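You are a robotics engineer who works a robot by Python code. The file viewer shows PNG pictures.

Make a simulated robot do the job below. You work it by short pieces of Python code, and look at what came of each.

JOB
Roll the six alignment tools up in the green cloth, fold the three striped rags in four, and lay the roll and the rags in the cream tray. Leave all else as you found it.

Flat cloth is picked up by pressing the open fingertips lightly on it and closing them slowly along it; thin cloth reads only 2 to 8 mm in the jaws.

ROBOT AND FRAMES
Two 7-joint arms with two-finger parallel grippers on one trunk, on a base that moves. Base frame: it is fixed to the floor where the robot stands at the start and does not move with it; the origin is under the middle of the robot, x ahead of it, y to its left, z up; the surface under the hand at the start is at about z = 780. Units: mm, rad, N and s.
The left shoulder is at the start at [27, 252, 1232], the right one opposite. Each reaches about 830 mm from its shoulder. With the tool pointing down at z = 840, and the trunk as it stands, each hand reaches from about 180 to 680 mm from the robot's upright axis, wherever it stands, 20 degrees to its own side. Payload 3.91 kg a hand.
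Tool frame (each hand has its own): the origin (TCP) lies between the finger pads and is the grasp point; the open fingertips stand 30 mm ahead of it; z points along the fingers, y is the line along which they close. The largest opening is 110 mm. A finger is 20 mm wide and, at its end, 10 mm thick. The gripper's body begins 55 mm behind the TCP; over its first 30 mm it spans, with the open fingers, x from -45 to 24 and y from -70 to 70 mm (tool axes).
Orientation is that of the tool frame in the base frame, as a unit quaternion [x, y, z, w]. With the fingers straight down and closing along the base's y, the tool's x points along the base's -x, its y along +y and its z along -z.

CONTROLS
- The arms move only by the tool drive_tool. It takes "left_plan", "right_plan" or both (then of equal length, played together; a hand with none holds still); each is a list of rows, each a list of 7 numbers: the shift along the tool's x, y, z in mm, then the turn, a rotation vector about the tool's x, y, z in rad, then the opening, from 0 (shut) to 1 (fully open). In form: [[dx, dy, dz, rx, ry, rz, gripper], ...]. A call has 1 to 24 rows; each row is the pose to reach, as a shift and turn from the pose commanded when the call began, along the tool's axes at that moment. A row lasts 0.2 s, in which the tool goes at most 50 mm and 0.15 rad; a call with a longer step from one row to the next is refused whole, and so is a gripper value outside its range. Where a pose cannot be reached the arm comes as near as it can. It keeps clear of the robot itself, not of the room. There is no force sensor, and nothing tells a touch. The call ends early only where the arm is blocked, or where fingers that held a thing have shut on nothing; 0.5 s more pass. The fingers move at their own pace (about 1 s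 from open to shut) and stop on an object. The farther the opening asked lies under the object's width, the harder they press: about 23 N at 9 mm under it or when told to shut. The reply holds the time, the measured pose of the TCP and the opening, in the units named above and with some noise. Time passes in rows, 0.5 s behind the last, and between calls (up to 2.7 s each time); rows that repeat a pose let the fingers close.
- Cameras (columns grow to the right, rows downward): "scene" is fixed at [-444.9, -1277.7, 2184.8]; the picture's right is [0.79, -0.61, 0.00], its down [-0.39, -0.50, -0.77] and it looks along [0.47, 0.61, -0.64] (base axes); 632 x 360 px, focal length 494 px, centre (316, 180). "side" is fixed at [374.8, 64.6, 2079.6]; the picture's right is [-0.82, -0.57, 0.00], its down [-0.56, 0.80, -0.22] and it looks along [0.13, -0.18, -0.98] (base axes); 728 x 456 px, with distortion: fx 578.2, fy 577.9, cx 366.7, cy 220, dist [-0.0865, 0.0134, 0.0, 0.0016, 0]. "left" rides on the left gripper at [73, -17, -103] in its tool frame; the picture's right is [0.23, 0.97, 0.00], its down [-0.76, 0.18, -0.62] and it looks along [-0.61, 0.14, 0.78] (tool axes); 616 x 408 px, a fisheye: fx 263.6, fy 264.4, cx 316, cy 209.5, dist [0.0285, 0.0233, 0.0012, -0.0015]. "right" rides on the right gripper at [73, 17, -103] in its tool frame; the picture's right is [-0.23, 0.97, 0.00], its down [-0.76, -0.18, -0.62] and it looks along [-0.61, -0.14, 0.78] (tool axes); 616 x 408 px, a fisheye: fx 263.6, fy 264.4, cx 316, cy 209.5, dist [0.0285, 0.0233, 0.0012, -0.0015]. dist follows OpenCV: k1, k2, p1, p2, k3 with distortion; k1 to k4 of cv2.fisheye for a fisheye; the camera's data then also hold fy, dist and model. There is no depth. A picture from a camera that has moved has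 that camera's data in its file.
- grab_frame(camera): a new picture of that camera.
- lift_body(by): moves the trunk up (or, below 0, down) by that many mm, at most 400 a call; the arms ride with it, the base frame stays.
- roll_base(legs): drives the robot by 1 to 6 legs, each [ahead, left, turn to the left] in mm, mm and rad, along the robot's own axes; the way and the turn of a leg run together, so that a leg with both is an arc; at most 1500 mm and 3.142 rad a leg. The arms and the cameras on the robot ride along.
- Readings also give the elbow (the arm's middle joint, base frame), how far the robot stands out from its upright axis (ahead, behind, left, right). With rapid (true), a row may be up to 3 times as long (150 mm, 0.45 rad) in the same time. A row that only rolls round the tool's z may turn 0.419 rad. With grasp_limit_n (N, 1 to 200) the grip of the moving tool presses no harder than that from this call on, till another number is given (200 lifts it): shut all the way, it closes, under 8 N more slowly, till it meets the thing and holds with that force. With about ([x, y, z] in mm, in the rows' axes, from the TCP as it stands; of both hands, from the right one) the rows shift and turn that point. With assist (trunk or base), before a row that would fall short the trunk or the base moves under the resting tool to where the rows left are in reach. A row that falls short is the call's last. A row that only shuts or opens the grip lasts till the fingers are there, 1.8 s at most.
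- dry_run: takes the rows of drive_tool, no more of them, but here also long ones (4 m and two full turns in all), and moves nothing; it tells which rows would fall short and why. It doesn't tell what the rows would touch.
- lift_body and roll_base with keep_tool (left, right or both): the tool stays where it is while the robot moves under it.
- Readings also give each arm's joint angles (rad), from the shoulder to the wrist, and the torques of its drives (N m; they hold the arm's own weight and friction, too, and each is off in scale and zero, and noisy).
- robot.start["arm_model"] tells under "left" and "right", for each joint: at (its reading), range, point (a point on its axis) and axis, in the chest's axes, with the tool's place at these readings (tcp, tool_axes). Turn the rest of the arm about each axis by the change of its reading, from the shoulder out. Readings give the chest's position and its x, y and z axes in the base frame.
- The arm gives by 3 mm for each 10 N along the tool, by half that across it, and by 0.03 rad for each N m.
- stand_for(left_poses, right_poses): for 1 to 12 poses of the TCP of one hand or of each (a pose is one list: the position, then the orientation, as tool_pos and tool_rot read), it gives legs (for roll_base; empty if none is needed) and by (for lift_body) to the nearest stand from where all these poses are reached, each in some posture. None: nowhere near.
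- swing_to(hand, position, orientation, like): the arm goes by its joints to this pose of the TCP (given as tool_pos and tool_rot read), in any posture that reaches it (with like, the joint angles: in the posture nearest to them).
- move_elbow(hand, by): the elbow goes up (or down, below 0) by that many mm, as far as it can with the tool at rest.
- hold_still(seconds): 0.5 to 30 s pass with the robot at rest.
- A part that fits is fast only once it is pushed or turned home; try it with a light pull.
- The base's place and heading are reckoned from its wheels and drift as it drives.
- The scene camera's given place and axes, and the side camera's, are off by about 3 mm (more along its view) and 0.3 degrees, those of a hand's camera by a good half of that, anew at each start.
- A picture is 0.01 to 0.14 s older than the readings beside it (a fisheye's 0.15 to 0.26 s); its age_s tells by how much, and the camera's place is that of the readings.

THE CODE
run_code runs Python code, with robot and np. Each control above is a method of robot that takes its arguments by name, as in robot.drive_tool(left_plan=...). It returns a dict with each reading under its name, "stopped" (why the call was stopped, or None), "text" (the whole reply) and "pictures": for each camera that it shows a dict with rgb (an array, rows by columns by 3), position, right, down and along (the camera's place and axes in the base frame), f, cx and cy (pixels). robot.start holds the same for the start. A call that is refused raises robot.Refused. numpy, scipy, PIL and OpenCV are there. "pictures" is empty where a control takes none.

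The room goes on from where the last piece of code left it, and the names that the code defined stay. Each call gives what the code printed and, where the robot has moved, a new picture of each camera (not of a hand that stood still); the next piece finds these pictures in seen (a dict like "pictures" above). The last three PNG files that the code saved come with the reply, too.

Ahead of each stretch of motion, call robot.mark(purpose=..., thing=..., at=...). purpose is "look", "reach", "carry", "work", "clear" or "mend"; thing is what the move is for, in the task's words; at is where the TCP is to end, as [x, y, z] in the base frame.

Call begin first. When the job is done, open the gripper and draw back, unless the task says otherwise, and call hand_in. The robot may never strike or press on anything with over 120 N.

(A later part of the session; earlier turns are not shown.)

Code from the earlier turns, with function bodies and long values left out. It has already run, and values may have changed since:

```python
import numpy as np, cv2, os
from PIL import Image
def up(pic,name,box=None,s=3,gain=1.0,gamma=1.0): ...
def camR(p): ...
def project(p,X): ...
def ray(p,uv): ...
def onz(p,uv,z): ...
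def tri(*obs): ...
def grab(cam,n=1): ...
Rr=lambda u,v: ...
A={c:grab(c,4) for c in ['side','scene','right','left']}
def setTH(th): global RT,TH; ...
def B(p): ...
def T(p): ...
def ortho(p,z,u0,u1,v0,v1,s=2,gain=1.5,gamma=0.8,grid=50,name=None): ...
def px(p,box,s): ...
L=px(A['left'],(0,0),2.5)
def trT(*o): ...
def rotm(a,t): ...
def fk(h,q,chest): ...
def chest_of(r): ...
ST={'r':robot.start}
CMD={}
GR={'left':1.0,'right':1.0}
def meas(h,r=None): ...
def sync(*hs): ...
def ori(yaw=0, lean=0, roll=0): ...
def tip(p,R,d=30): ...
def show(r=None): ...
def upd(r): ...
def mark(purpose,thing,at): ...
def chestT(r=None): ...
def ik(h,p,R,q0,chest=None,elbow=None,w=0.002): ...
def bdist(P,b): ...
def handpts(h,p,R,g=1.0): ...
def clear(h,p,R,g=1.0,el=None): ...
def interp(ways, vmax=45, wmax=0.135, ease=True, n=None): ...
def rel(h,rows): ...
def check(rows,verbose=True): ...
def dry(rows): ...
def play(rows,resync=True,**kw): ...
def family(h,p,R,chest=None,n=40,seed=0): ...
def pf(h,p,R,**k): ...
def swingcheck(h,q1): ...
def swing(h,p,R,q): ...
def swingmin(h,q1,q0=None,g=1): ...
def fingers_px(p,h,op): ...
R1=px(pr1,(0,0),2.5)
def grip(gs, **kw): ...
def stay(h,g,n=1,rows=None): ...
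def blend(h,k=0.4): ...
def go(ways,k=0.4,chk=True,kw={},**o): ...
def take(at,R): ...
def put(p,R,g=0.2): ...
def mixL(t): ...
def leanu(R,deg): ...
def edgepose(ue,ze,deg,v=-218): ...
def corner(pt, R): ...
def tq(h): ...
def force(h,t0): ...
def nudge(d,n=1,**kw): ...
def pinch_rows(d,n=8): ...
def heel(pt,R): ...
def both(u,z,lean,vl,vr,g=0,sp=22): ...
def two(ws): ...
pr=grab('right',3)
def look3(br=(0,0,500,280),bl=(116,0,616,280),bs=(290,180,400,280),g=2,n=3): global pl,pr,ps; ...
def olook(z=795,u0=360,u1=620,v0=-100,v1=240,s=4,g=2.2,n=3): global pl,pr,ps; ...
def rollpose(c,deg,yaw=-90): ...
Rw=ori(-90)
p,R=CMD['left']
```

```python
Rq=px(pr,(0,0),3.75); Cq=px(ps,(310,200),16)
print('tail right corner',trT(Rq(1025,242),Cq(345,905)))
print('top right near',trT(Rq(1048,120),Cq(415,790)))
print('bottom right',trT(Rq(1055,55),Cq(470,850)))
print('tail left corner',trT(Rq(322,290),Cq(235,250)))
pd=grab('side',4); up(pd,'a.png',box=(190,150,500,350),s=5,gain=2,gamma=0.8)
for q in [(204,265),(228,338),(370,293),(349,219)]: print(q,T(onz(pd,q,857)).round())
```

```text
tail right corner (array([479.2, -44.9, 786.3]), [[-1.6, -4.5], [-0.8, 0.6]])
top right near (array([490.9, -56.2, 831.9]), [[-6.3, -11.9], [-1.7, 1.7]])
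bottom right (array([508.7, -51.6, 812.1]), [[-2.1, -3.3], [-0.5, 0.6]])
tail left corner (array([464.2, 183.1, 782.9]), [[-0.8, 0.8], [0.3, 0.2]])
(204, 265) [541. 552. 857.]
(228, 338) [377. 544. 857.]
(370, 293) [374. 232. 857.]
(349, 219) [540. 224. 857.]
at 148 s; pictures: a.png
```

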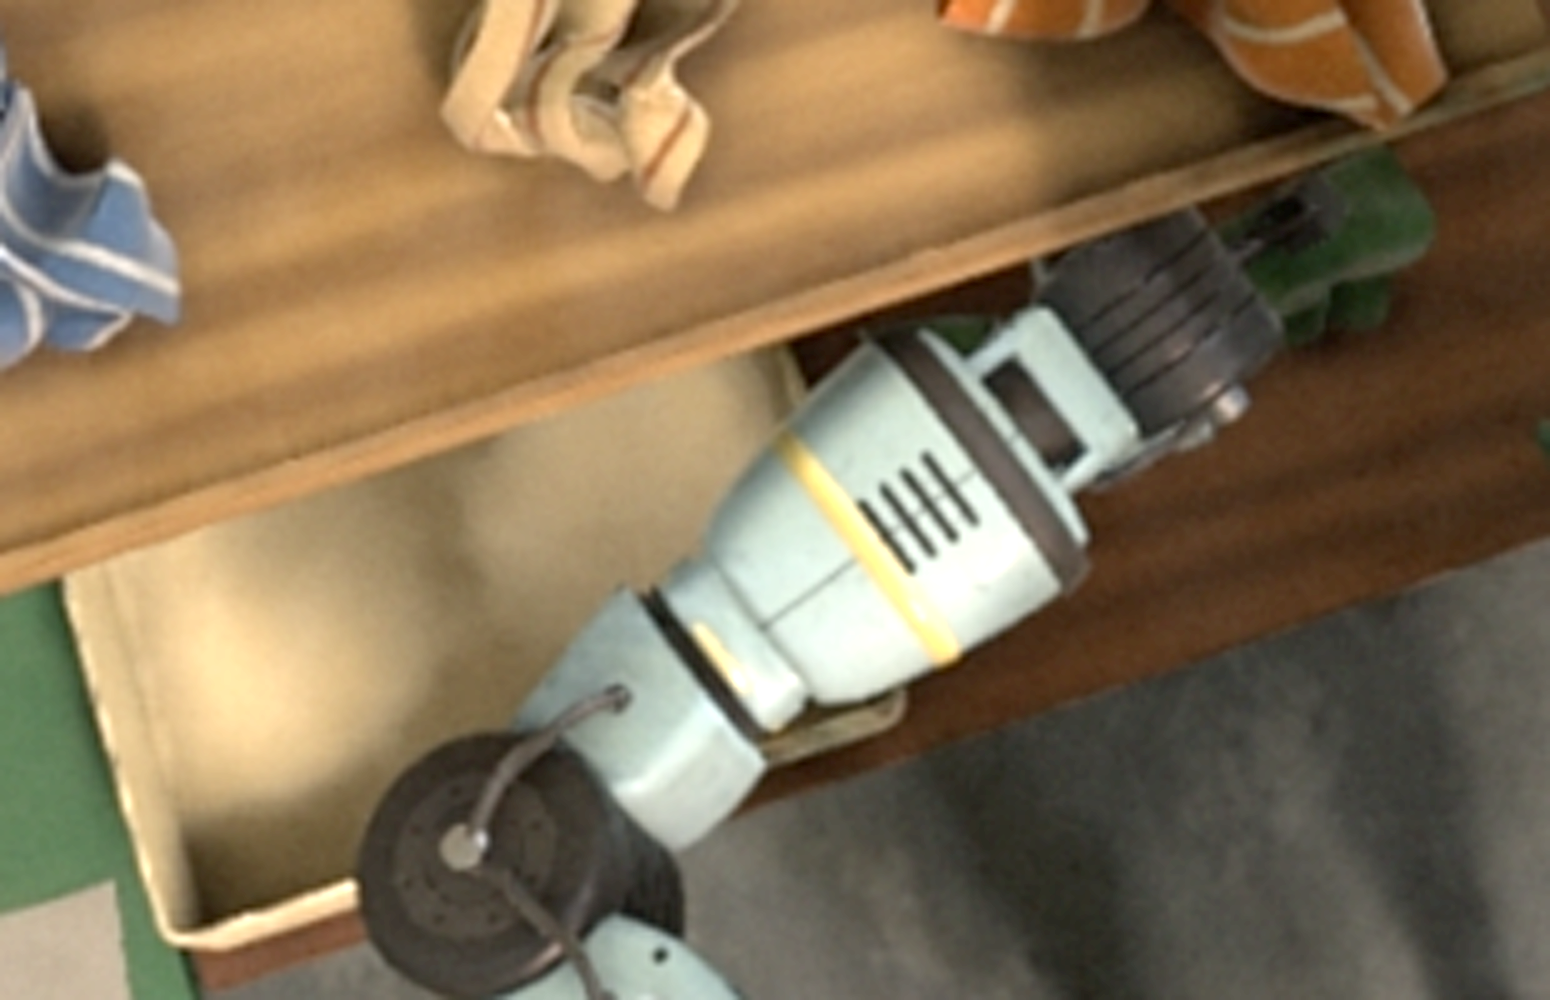

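```python
def tp(u,v,z,deg,g=0,sp=30,yaw=-90):
    R=leanu(ori(yaw),deg); return (tip([u,v,z],R),R,g,sp)
mark('carry','green cloth roll',tp(560,425,880,40)[0])
rows=interp({'left':[tp(495,108,905,36,sp=20),tp(495,190,921,40),tp(505,400,921,40),tp(560,425,880,40,sp=22)]})
check(rows); r=dry(rows)
```

```text
left 18 rows ikerr 0.0 {'shelf': 16, 'trayR': 58, 'lshelf': -21} q [ 1.42  1.33 -1.28  1.92 -2.29  0.83 -0.73] el [ 153.  568. 1116.]
every row is in reach
at 148 s; pictures: scene, side
```

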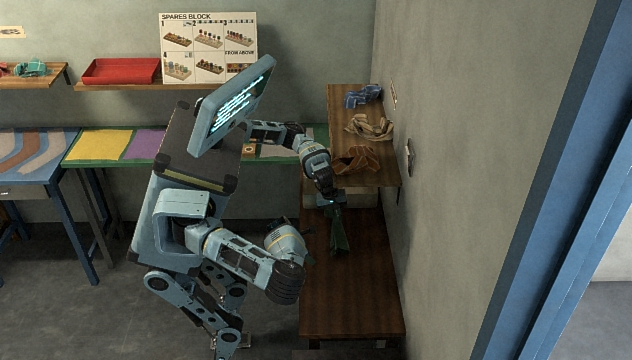

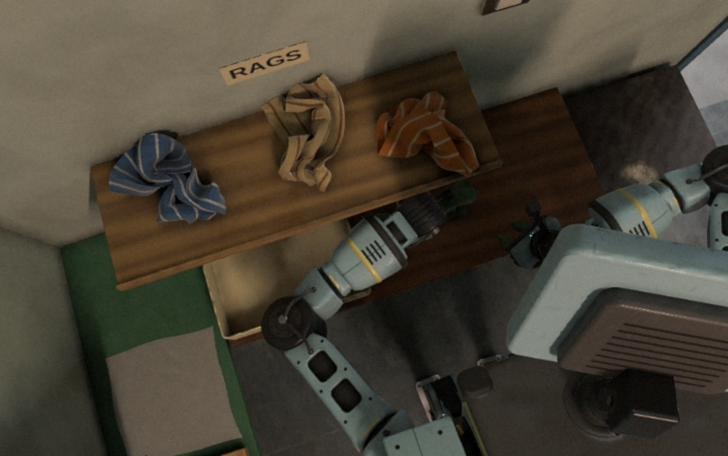

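```python
print('carton floor corners',[T(onz(*R1(*q),0)).round() for q in [(845,485),(930,548),(777,548)]])
lf0=A['left']; print('feet (start heading, base frame)',[onz(*L(*q),20).round() for q in [(868,33),(912,37),(797,8),(765,5)]])
print('dark table',[T(onz(*R1(*q),z)).round() for z in (650,700) for q in [(943,425),(1460,347)]])
```

```text
carton floor corners [array([-193., -286.,    0.]), array([-384., -427.,    0.]), array([-313., -126.,    0.])]
feet (start heading, base frame) [array([104.,  81.,  20.]), array([ 87., 166.,  20.]), array([ 89., -65.,  20.]), array([  97., -126.,   20.])]
dark table [array([ 296., -393.,  650.]), array([ 292., -822.,  650.]), array([ 326., -387.,  700.]), array([ 323., -754.,  700.])]
at 148 s; pictures: none, as the robot has not moved
```

```python
mark('carry','green cloth roll',tp(497,110,915,38)[0])
go({'left':[tp(500,104,870,24,sp=18),tp(497,110,915,38,sp=20)]})
def basemove(legs,**k):
    r=upd(robot.roll_base(legs=legs,**k)); sync(); print(r['robot x, y, heading'],T([*r['robot x, y, heading'][:2],0]).round(1)); show(); return r
print(ST['r']['left_opening'])
if ST['r']['left_opening']>10: basemove([[0,-130,0.004]])
```

```text
left 6 rows ikerr 0.0 {'shelf': 15, 'tips': 59} q [ 1.59  0.6  -1.42  2.2  -2.55  1.66 -0.09] el [ 328.  415. 1059.]
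left at [478.6 109.7 939.3] err [ 0.1 -0.3  0.7] ang 0.003 open 16.2 el [ 328.  415. 1060.]
16.2
STOPPED: stopped in leg 1: the robot was blocked (the scanner: something stands in the base's way); the commanded pose is now the measured one
[-28.4, -37.1, -0.644] [ -0.6 -46.7   0. ]
left tcp [478.5  64.5 938.9] z [ 0.62 -0.   -0.79] x [-0. -1. -0.] open 16.2 elbow [ 328.  370. 1060.] q [ 1.59  0.6  -1.42  2.2  -2.54  1.66 -0.09]
right tcp [ 390.2 -150.2  861.8] z [ 0.44  0.18 -0.88] x [0.82 0.33 0.47] open 32.7 elbow [ 334. -477. 1123.] q [ 1.87  0.65 -1.98  2.33 -2.48  1.24  1.53]
t 153.7 stopped stopped in leg 1: the robot was blocked (the scanner: something stands in the base's way); the commanded pose is now the measured one chest [  38.  -46. 1175.]
at 154 s; pictures: scene, right, left, side
```

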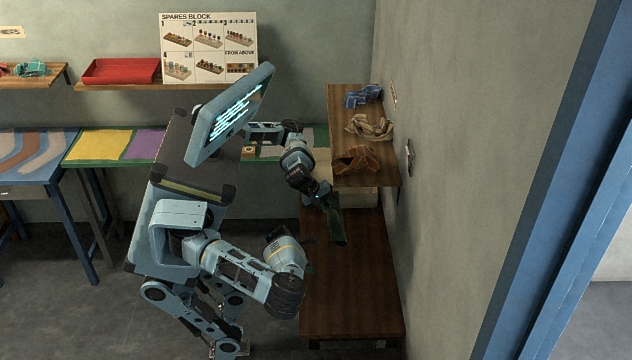

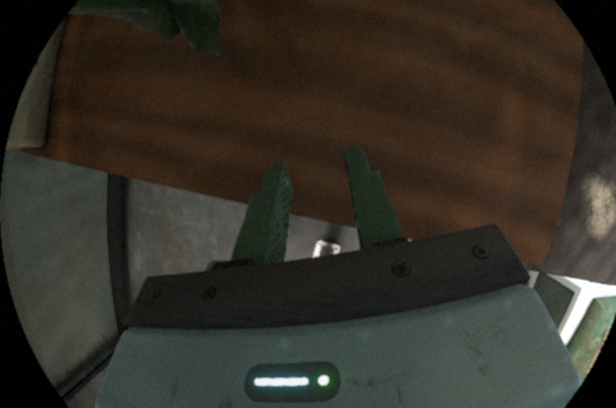

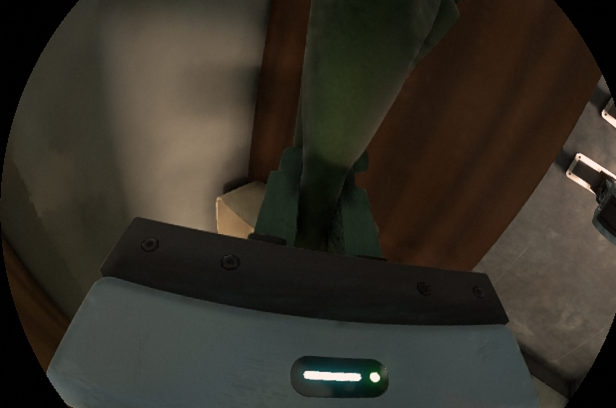

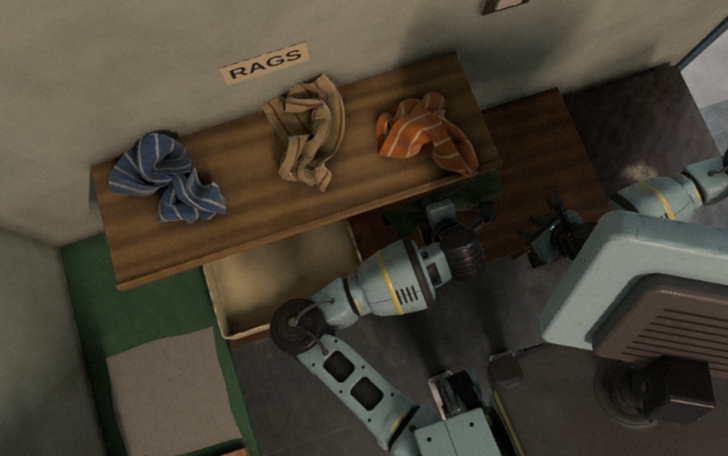

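```python
mark('carry','green cloth roll',tp(560,425,880,40)[0])
go({'left':[tp(497,190,921,40),tp(505,400,921,40),tp(560,425,880,40,sp=22)]})
pl=grab('left',3); pd=grab('side',3); ps=grab('scene',4)
up(pl,'a.png',s=2.4,gain=1.8,gamma=0.8); up(pd,'b.png',box=(190,150,500,350),s=4,gain=2,gamma=0.8); up(ps,'c.png',box=(290,130,400,230),s=9,gain=1.6,gamma=0.8)
```

```text
left 16 rows ikerr 0.0 {'shelf': 39, 'trayR': 58, 'lshelf': 20} q [ 1.51  1.39 -1.39  1.83 -2.17  0.72 -0.87] el [ 139.  528. 1131.]
left at [540.6 425.1 902.8] err [-0.1  0.1 -0.2] ang 0.005 open 16.2 el [ 140.  528. 1131.]
at 158 s; pictures: scene, left, side, a.png, b.png, c.png
```

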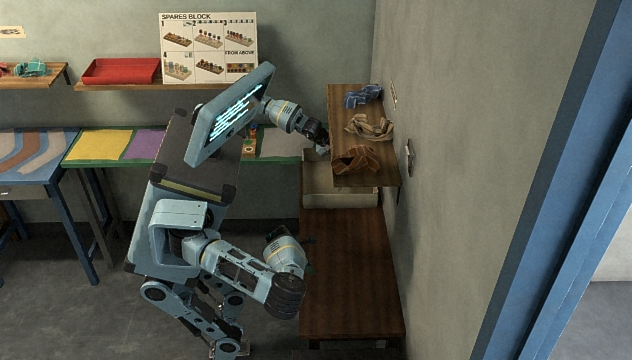

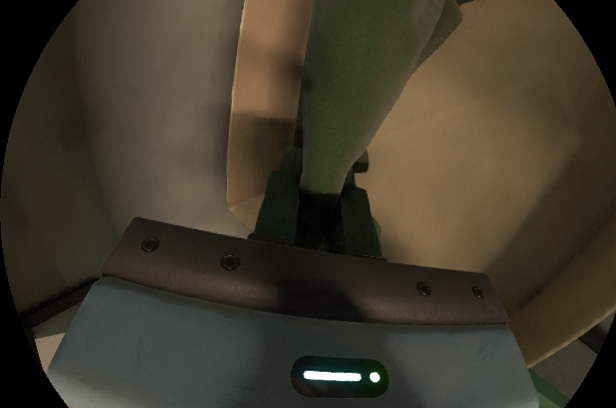

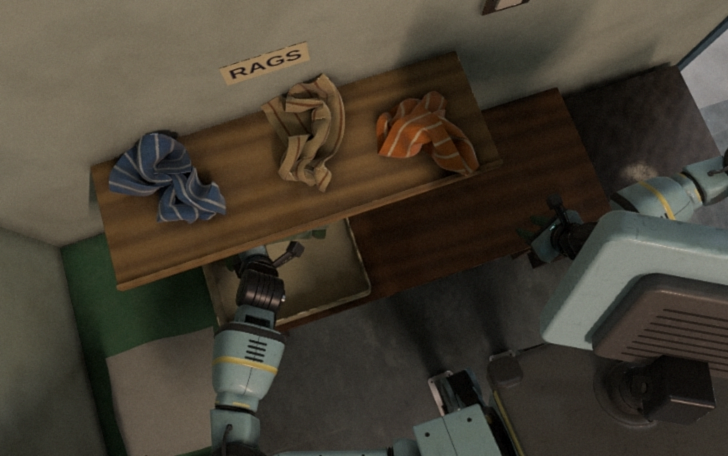

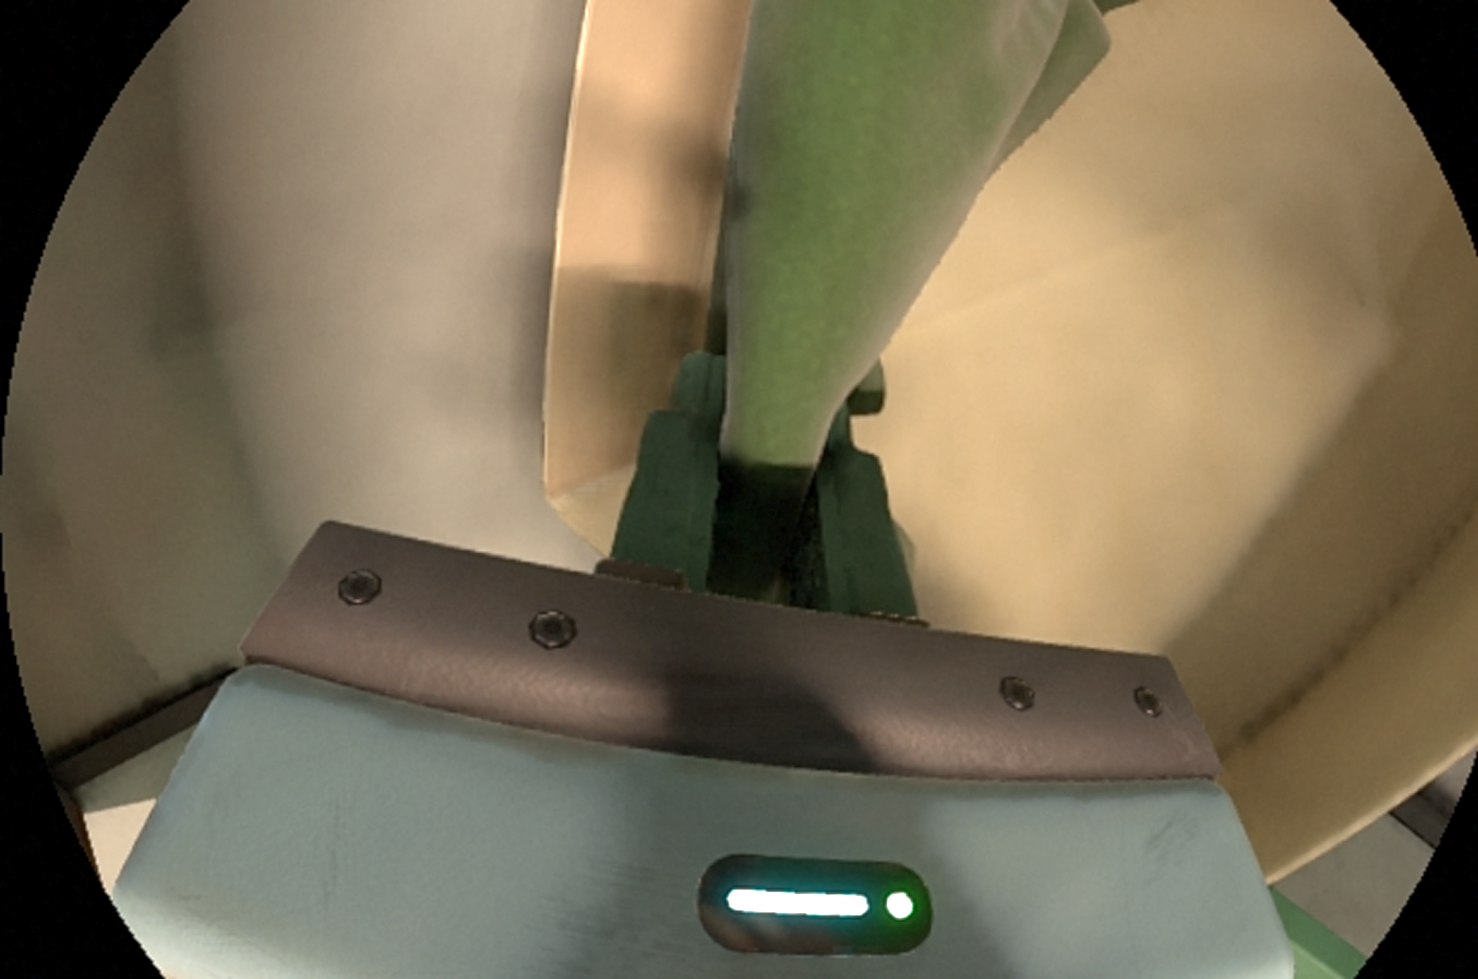

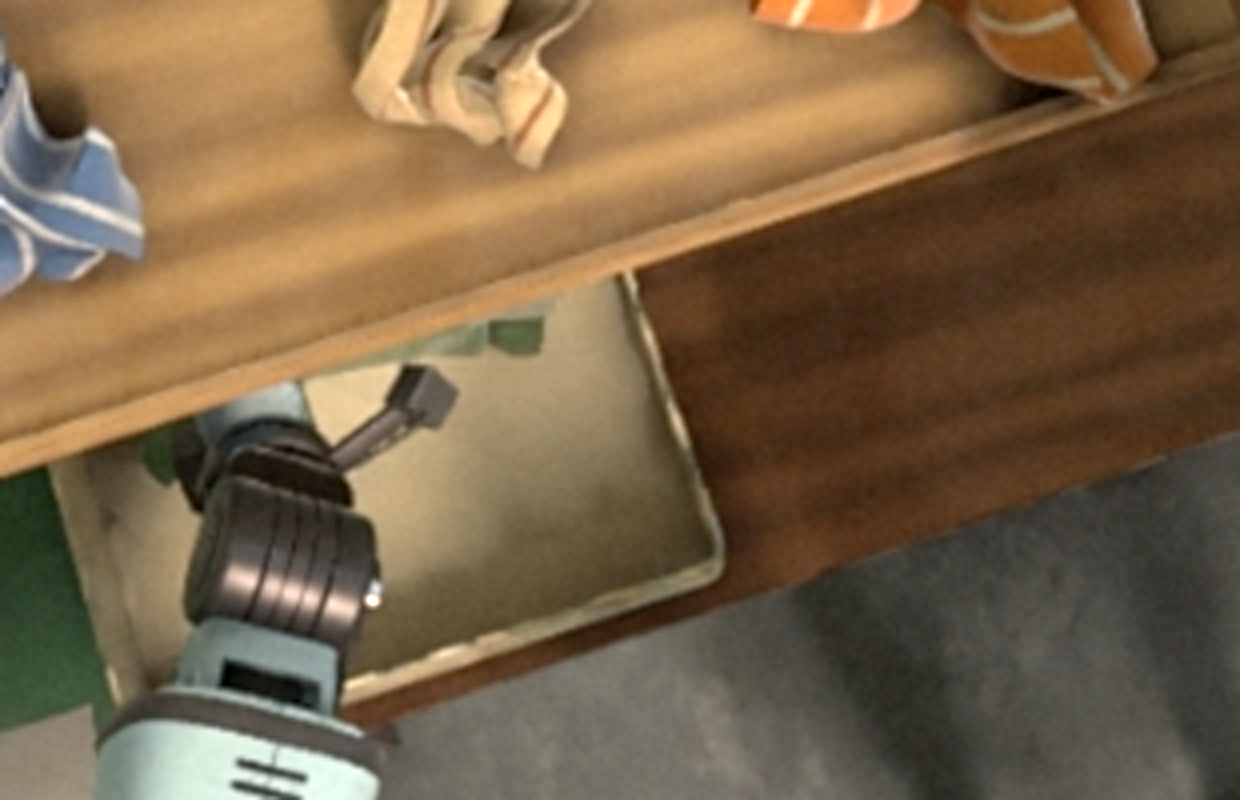

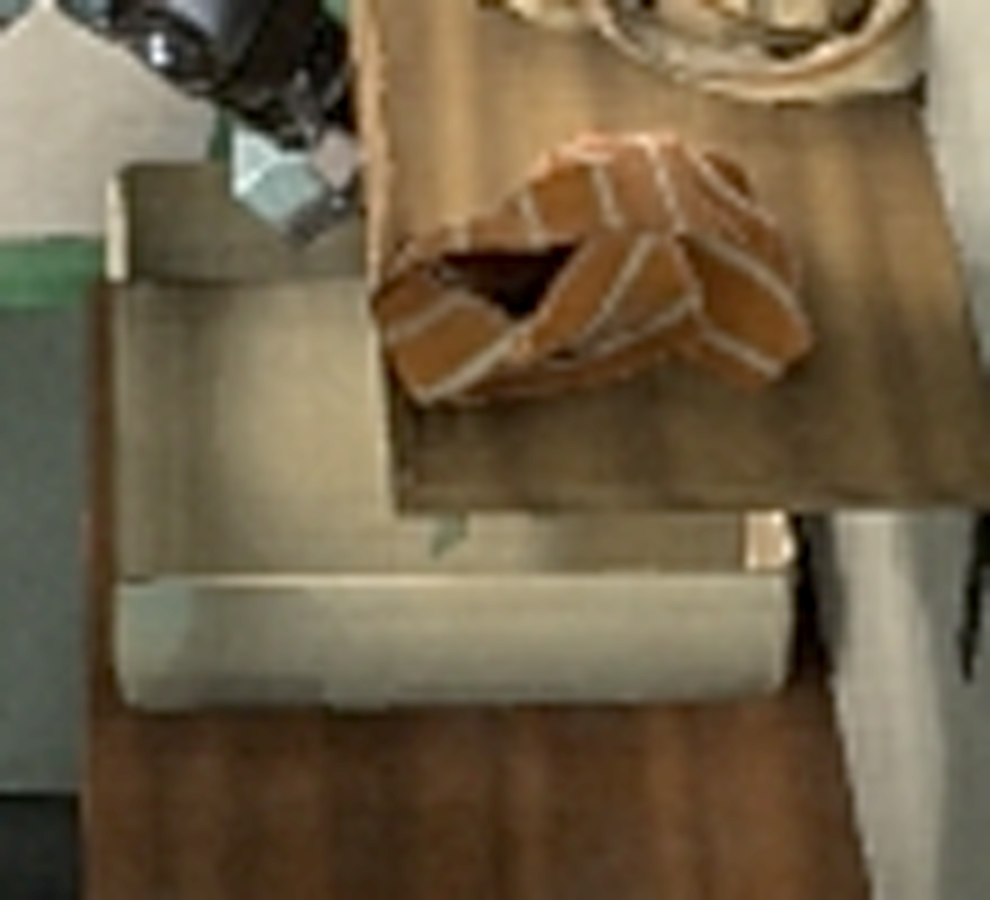

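```python
Sq=px(pd,(190,150),4); Cq=px(ps,(290,130),9)
print('tail right corner',trT(Sq(541,354),Cq(436,556)))
print([T(onz(*Sq(*q),835)).round() for q in [(541,354),(490,345),(400,360),(165,485),(555,297)]])
Lq=px(pl,(0,0),2.4)
print('tray back rim',[T(onz(*Lq(*q),857)).round() for q in [(585,10),(548,495)]],'floor edges',[T(onz(*Lq(*q),783)).round() for q in [(1385,335),(1170,640),(700,340)]])
```

```text
tail right corner (array([523.6, 287. , 822.4]), [[-0.1, -0.1], [-0.1, 0.0]])
[array([521., 287., 835.]), array([534., 312., 835.]), array([542., 361., 835.]), array([516., 504., 835.]), array([549., 270., 835.])]
tray back rim [array([683., 343., 857.]), array([676., 546., 857.])] floor edges [array([432., 350., 783.]), array([429., 475., 783.]), array([665., 477., 783.])]
at 158 s; pictures: none, as the robot has not moved
```

```python
mark('carry','green cloth roll',tp(590,424,806,48)[0])
rows=interp({'left':[tp(610,424,868,56,sp=22),tp(630,424,850,62,sp=14),tp(612,424,826,58,sp=8),tp(590,424,806,48,sp=8)]})
check(rows); r=dry(rows)
if 'every row' in r['text']:
    play(rows,resync=False)
    pl=grab('left',3); pd=grab('side',3); ps=grab('scene',4)
    up(pl,'a.png',s=2.4,gain=1.8,gamma=0.8); up(pd,'b.png',box=(190,150,500,350),s=4,gain=2,gamma=0.8)
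```

```text
left 12 rows ikerr 0.0 {'shelf': 48, 'table': 29, 'trayF': 44, 'trayB': 41, 'lshelf': 31, 'tips': 19} q [ 0.98  1.21 -0.96  1.65 -2.51  0.54 -0.78] el [ 148.  509. 1057.]
every row is in reach
left at [566.7 424.7 826. ] err [-1.   0.7 -0.1] ang 0.007 open 16.3 el [ 145.  507. 1051.]
at 161 s; pictures: scene, left, side, a.png, b.png
```

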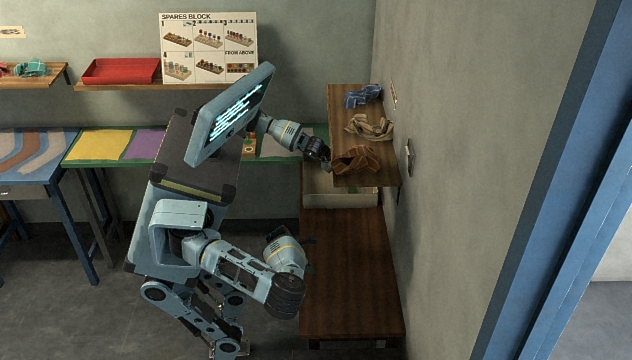

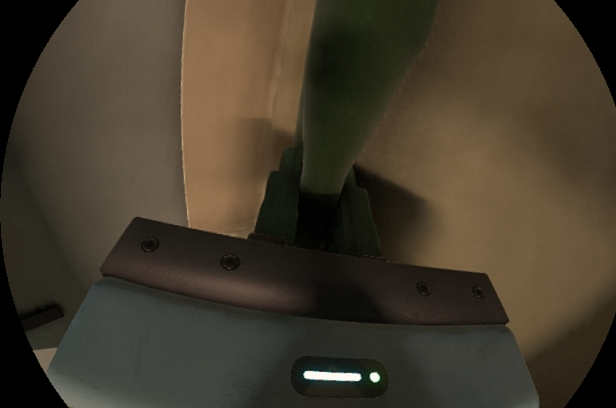

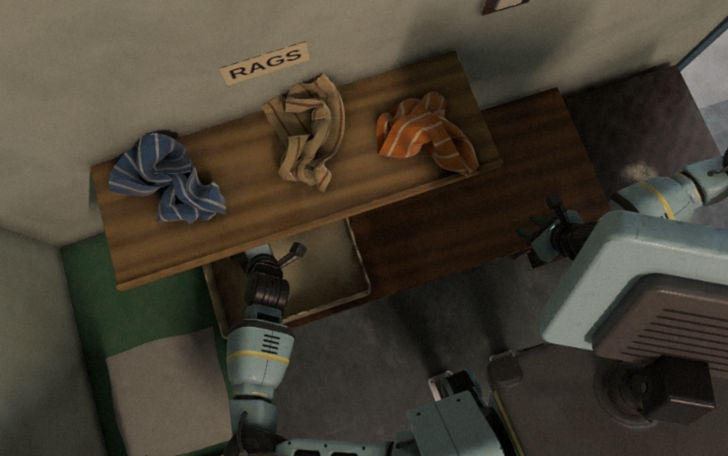

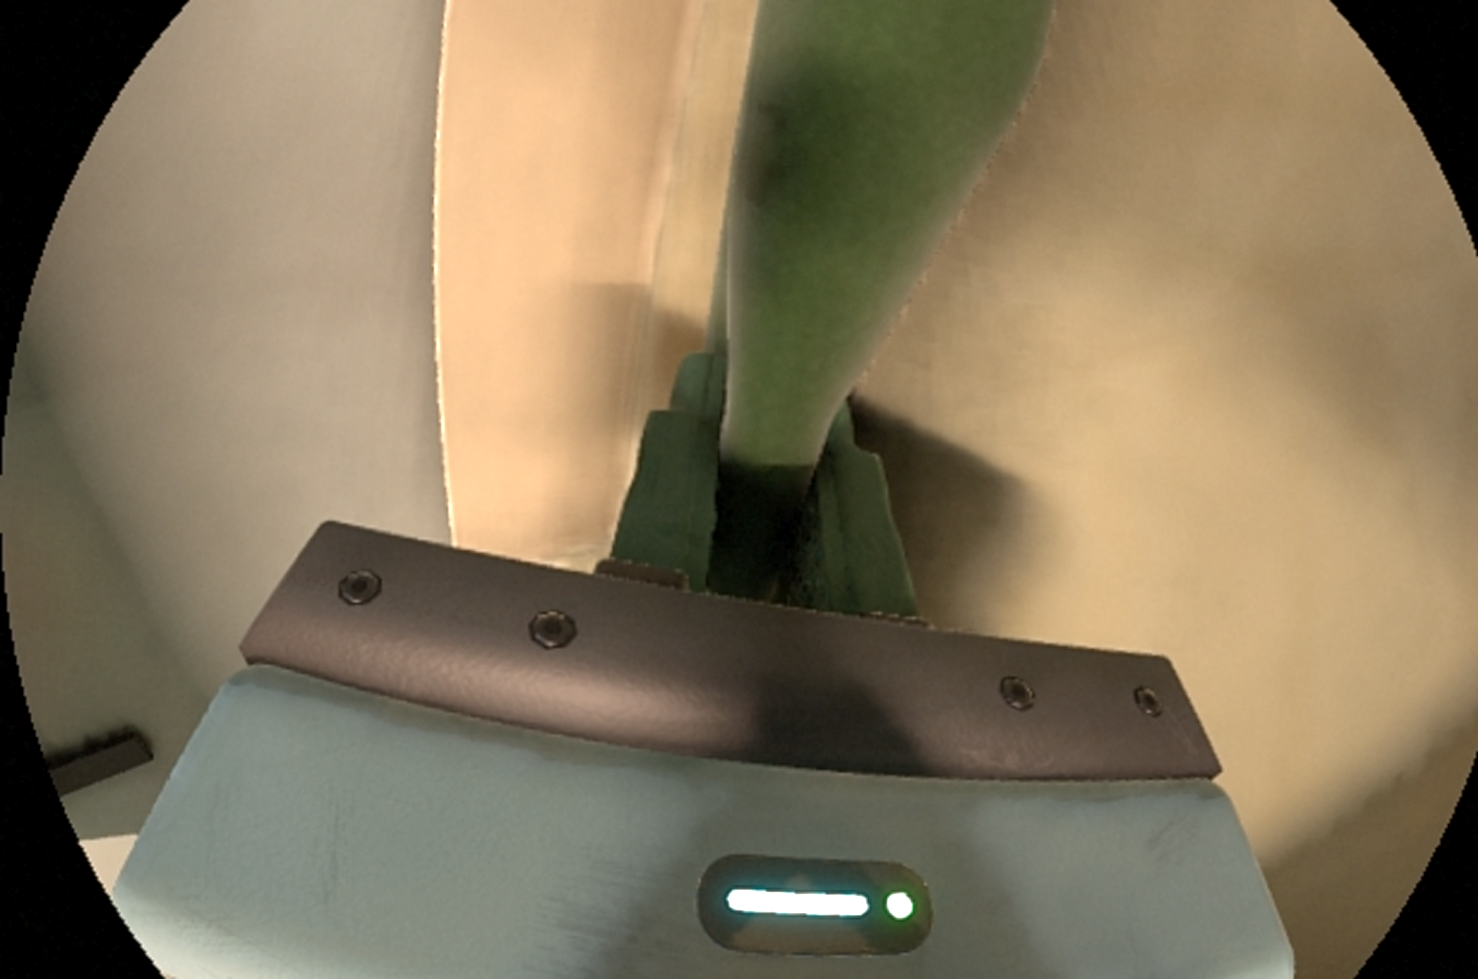

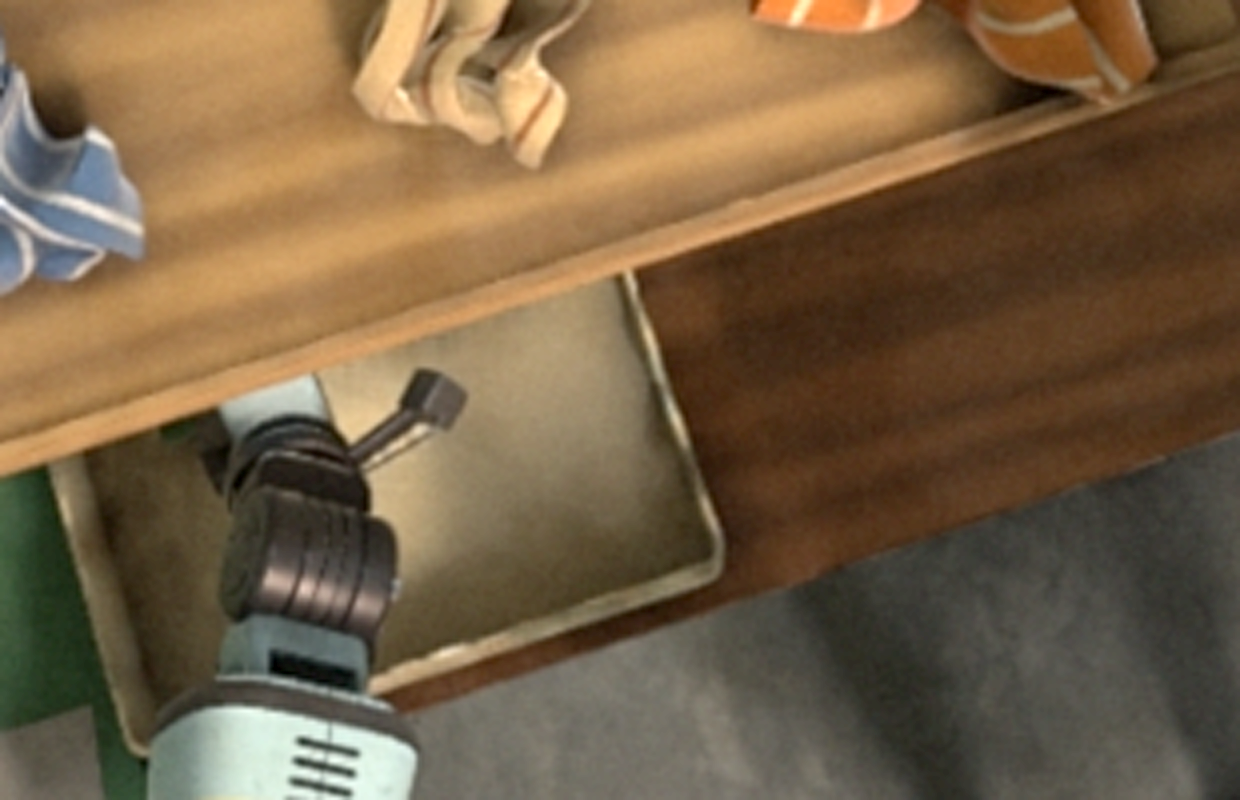

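```python
p,R=CMD['left']; y=R[:,1]*np.sign(R[2,1])
mark('clear','green cloth roll',tp(500,400,905,45)[0])
rows={'left':[(p+y*3,R,0.22),(p+y*6,R,0.3),(p+y*7,R,0.32),(p+y*7,R,0.32)]}
play(rows,resync=False)
p=CMD['left'][0]
go({'left':[(p-40*R[:,2],R,0.32,10),tp(510,410,885,45,g=0.32,sp=25)]})
pl=grab('left',3); pd=grab('side',3)
up(pl,'a.png',s=2.4,gain=1.8,gamma=0.8); up(pd,'b.png',box=(190,150,500,350),s=4,gain=2,gamma=0.8)
ortho(pl,800,480,720,220,570,s=4,name='c.png',gain=2);
```

```text
left at [572.3 424.6 831.2] err [-0.1  0.6 -0.1] ang 0.005 open 36.4 el [ 148.  506. 1051.]
left 8 rows ikerr 0.0 {'table': 37, 'trayF': 40, 'lshelf': 20, 'tips': 12} q [ 0.86  1.52 -0.82  2.06 -2.45  0.66 -0.62] el [  92.  538. 1142.]
left at [487.5 409.7 906.3] err [-1.3 -0.3  0.1] ang 0.001 open 36.3 el [  92.  538. 1142.]
at 164 s; pictures: scene, left, side, a.png, b.png, c.png
```

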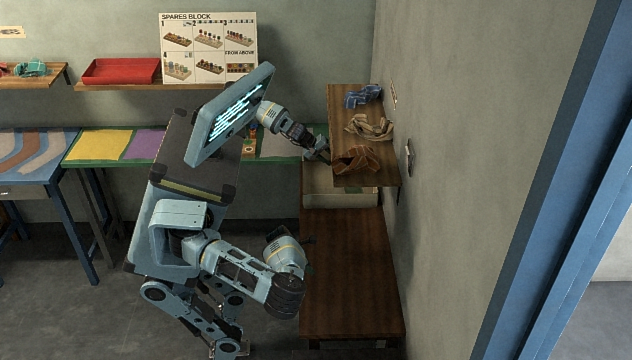

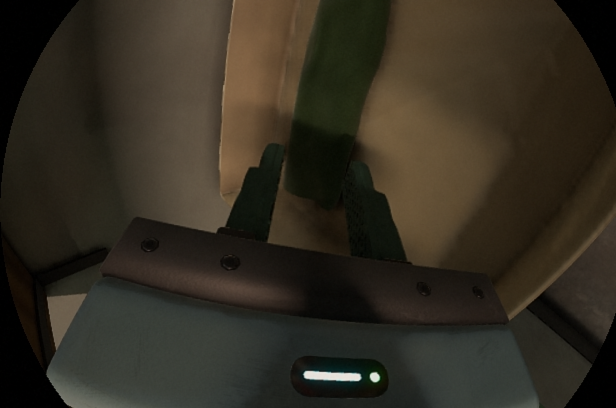

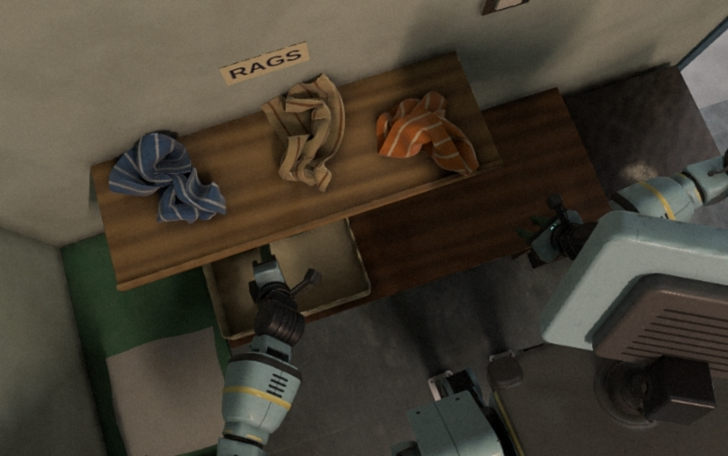

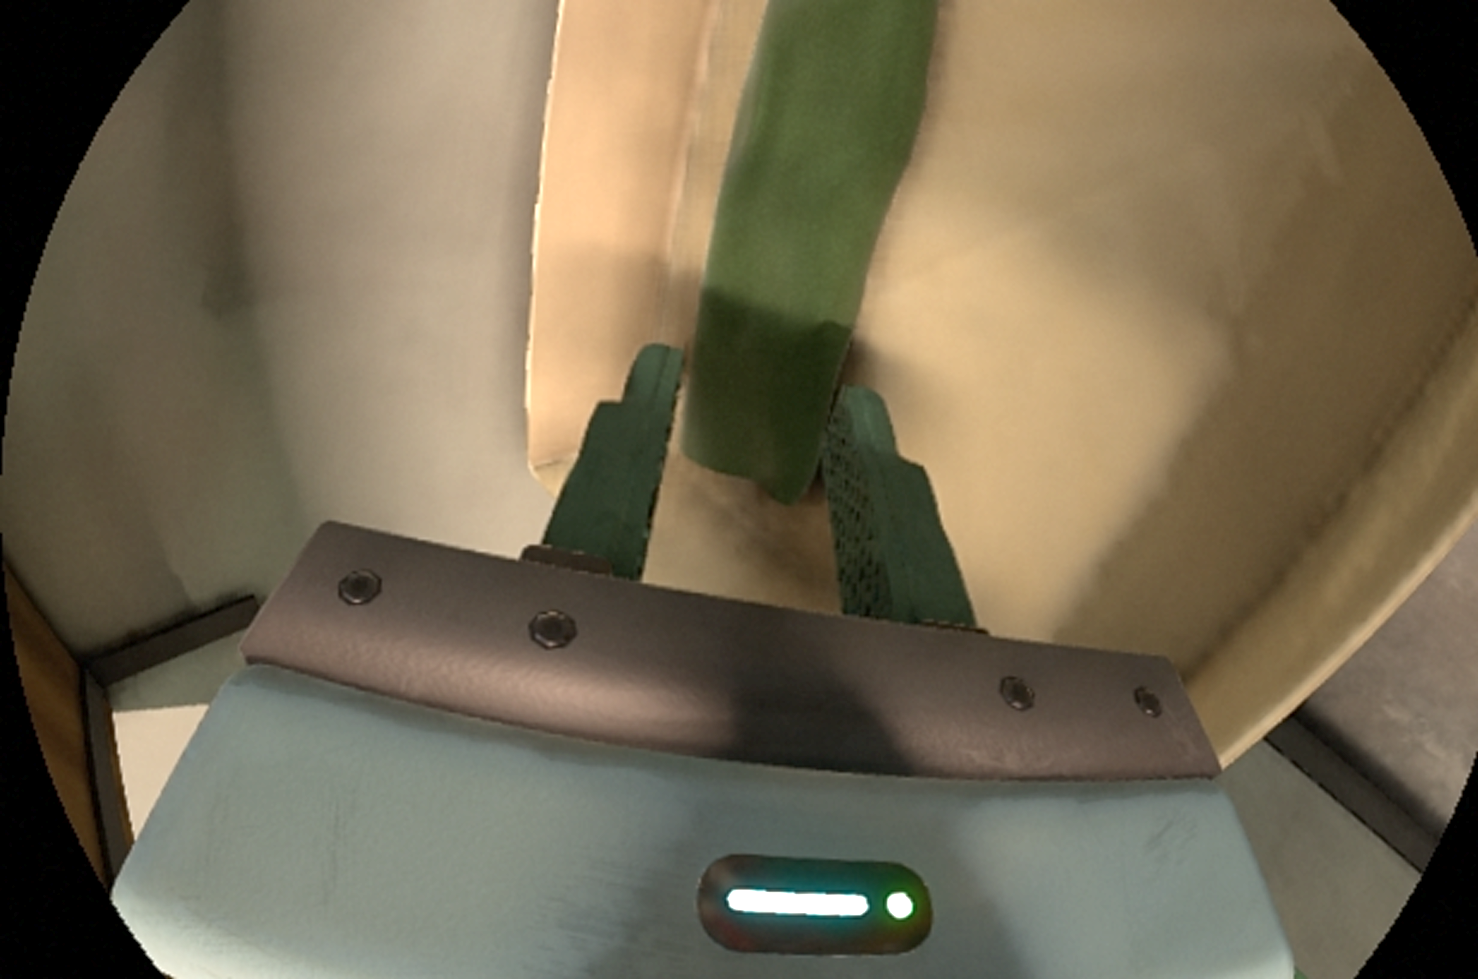

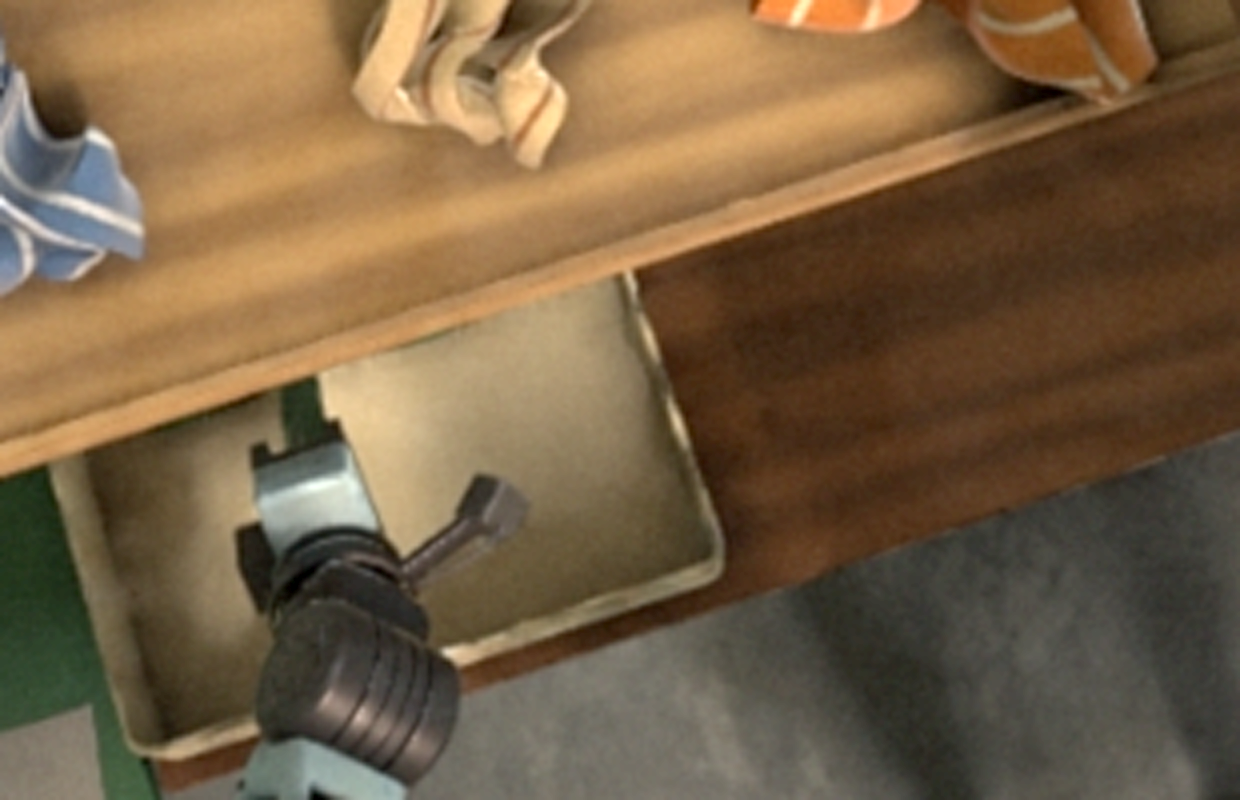

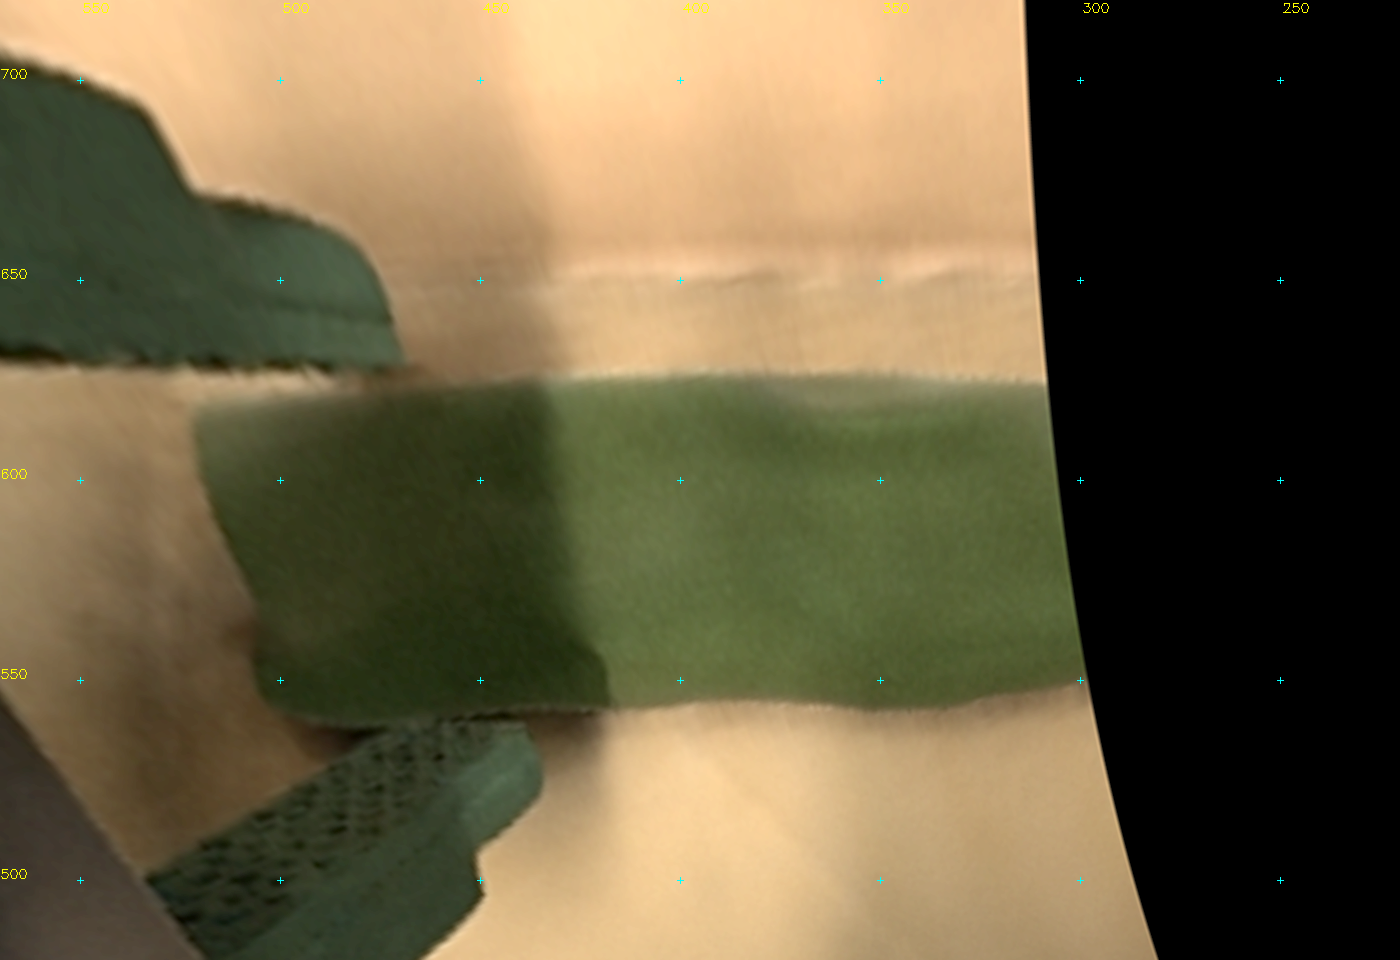

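```python
pd=grab('side',8); ps=grab('scene',8)
def sharp(im,a=0.8,s=3):
    b=cv2.GaussianBlur(im,(0,0),s); return np.clip(im.astype(float)*(1+a)-a*b,0,255).astype(np.uint8)
for nm,v0,v1 in [('a',-50,200),('b',180,430),('c',400,650)]:
    im=sharp(ortho(pd,1160,460,740,v0,v1,s=4.4,gain=1.9),s=6); Image.fromarray(im).save(nm+'.png')
```

```text
at 164 s; pictures: a.png, b.png, c.png
```

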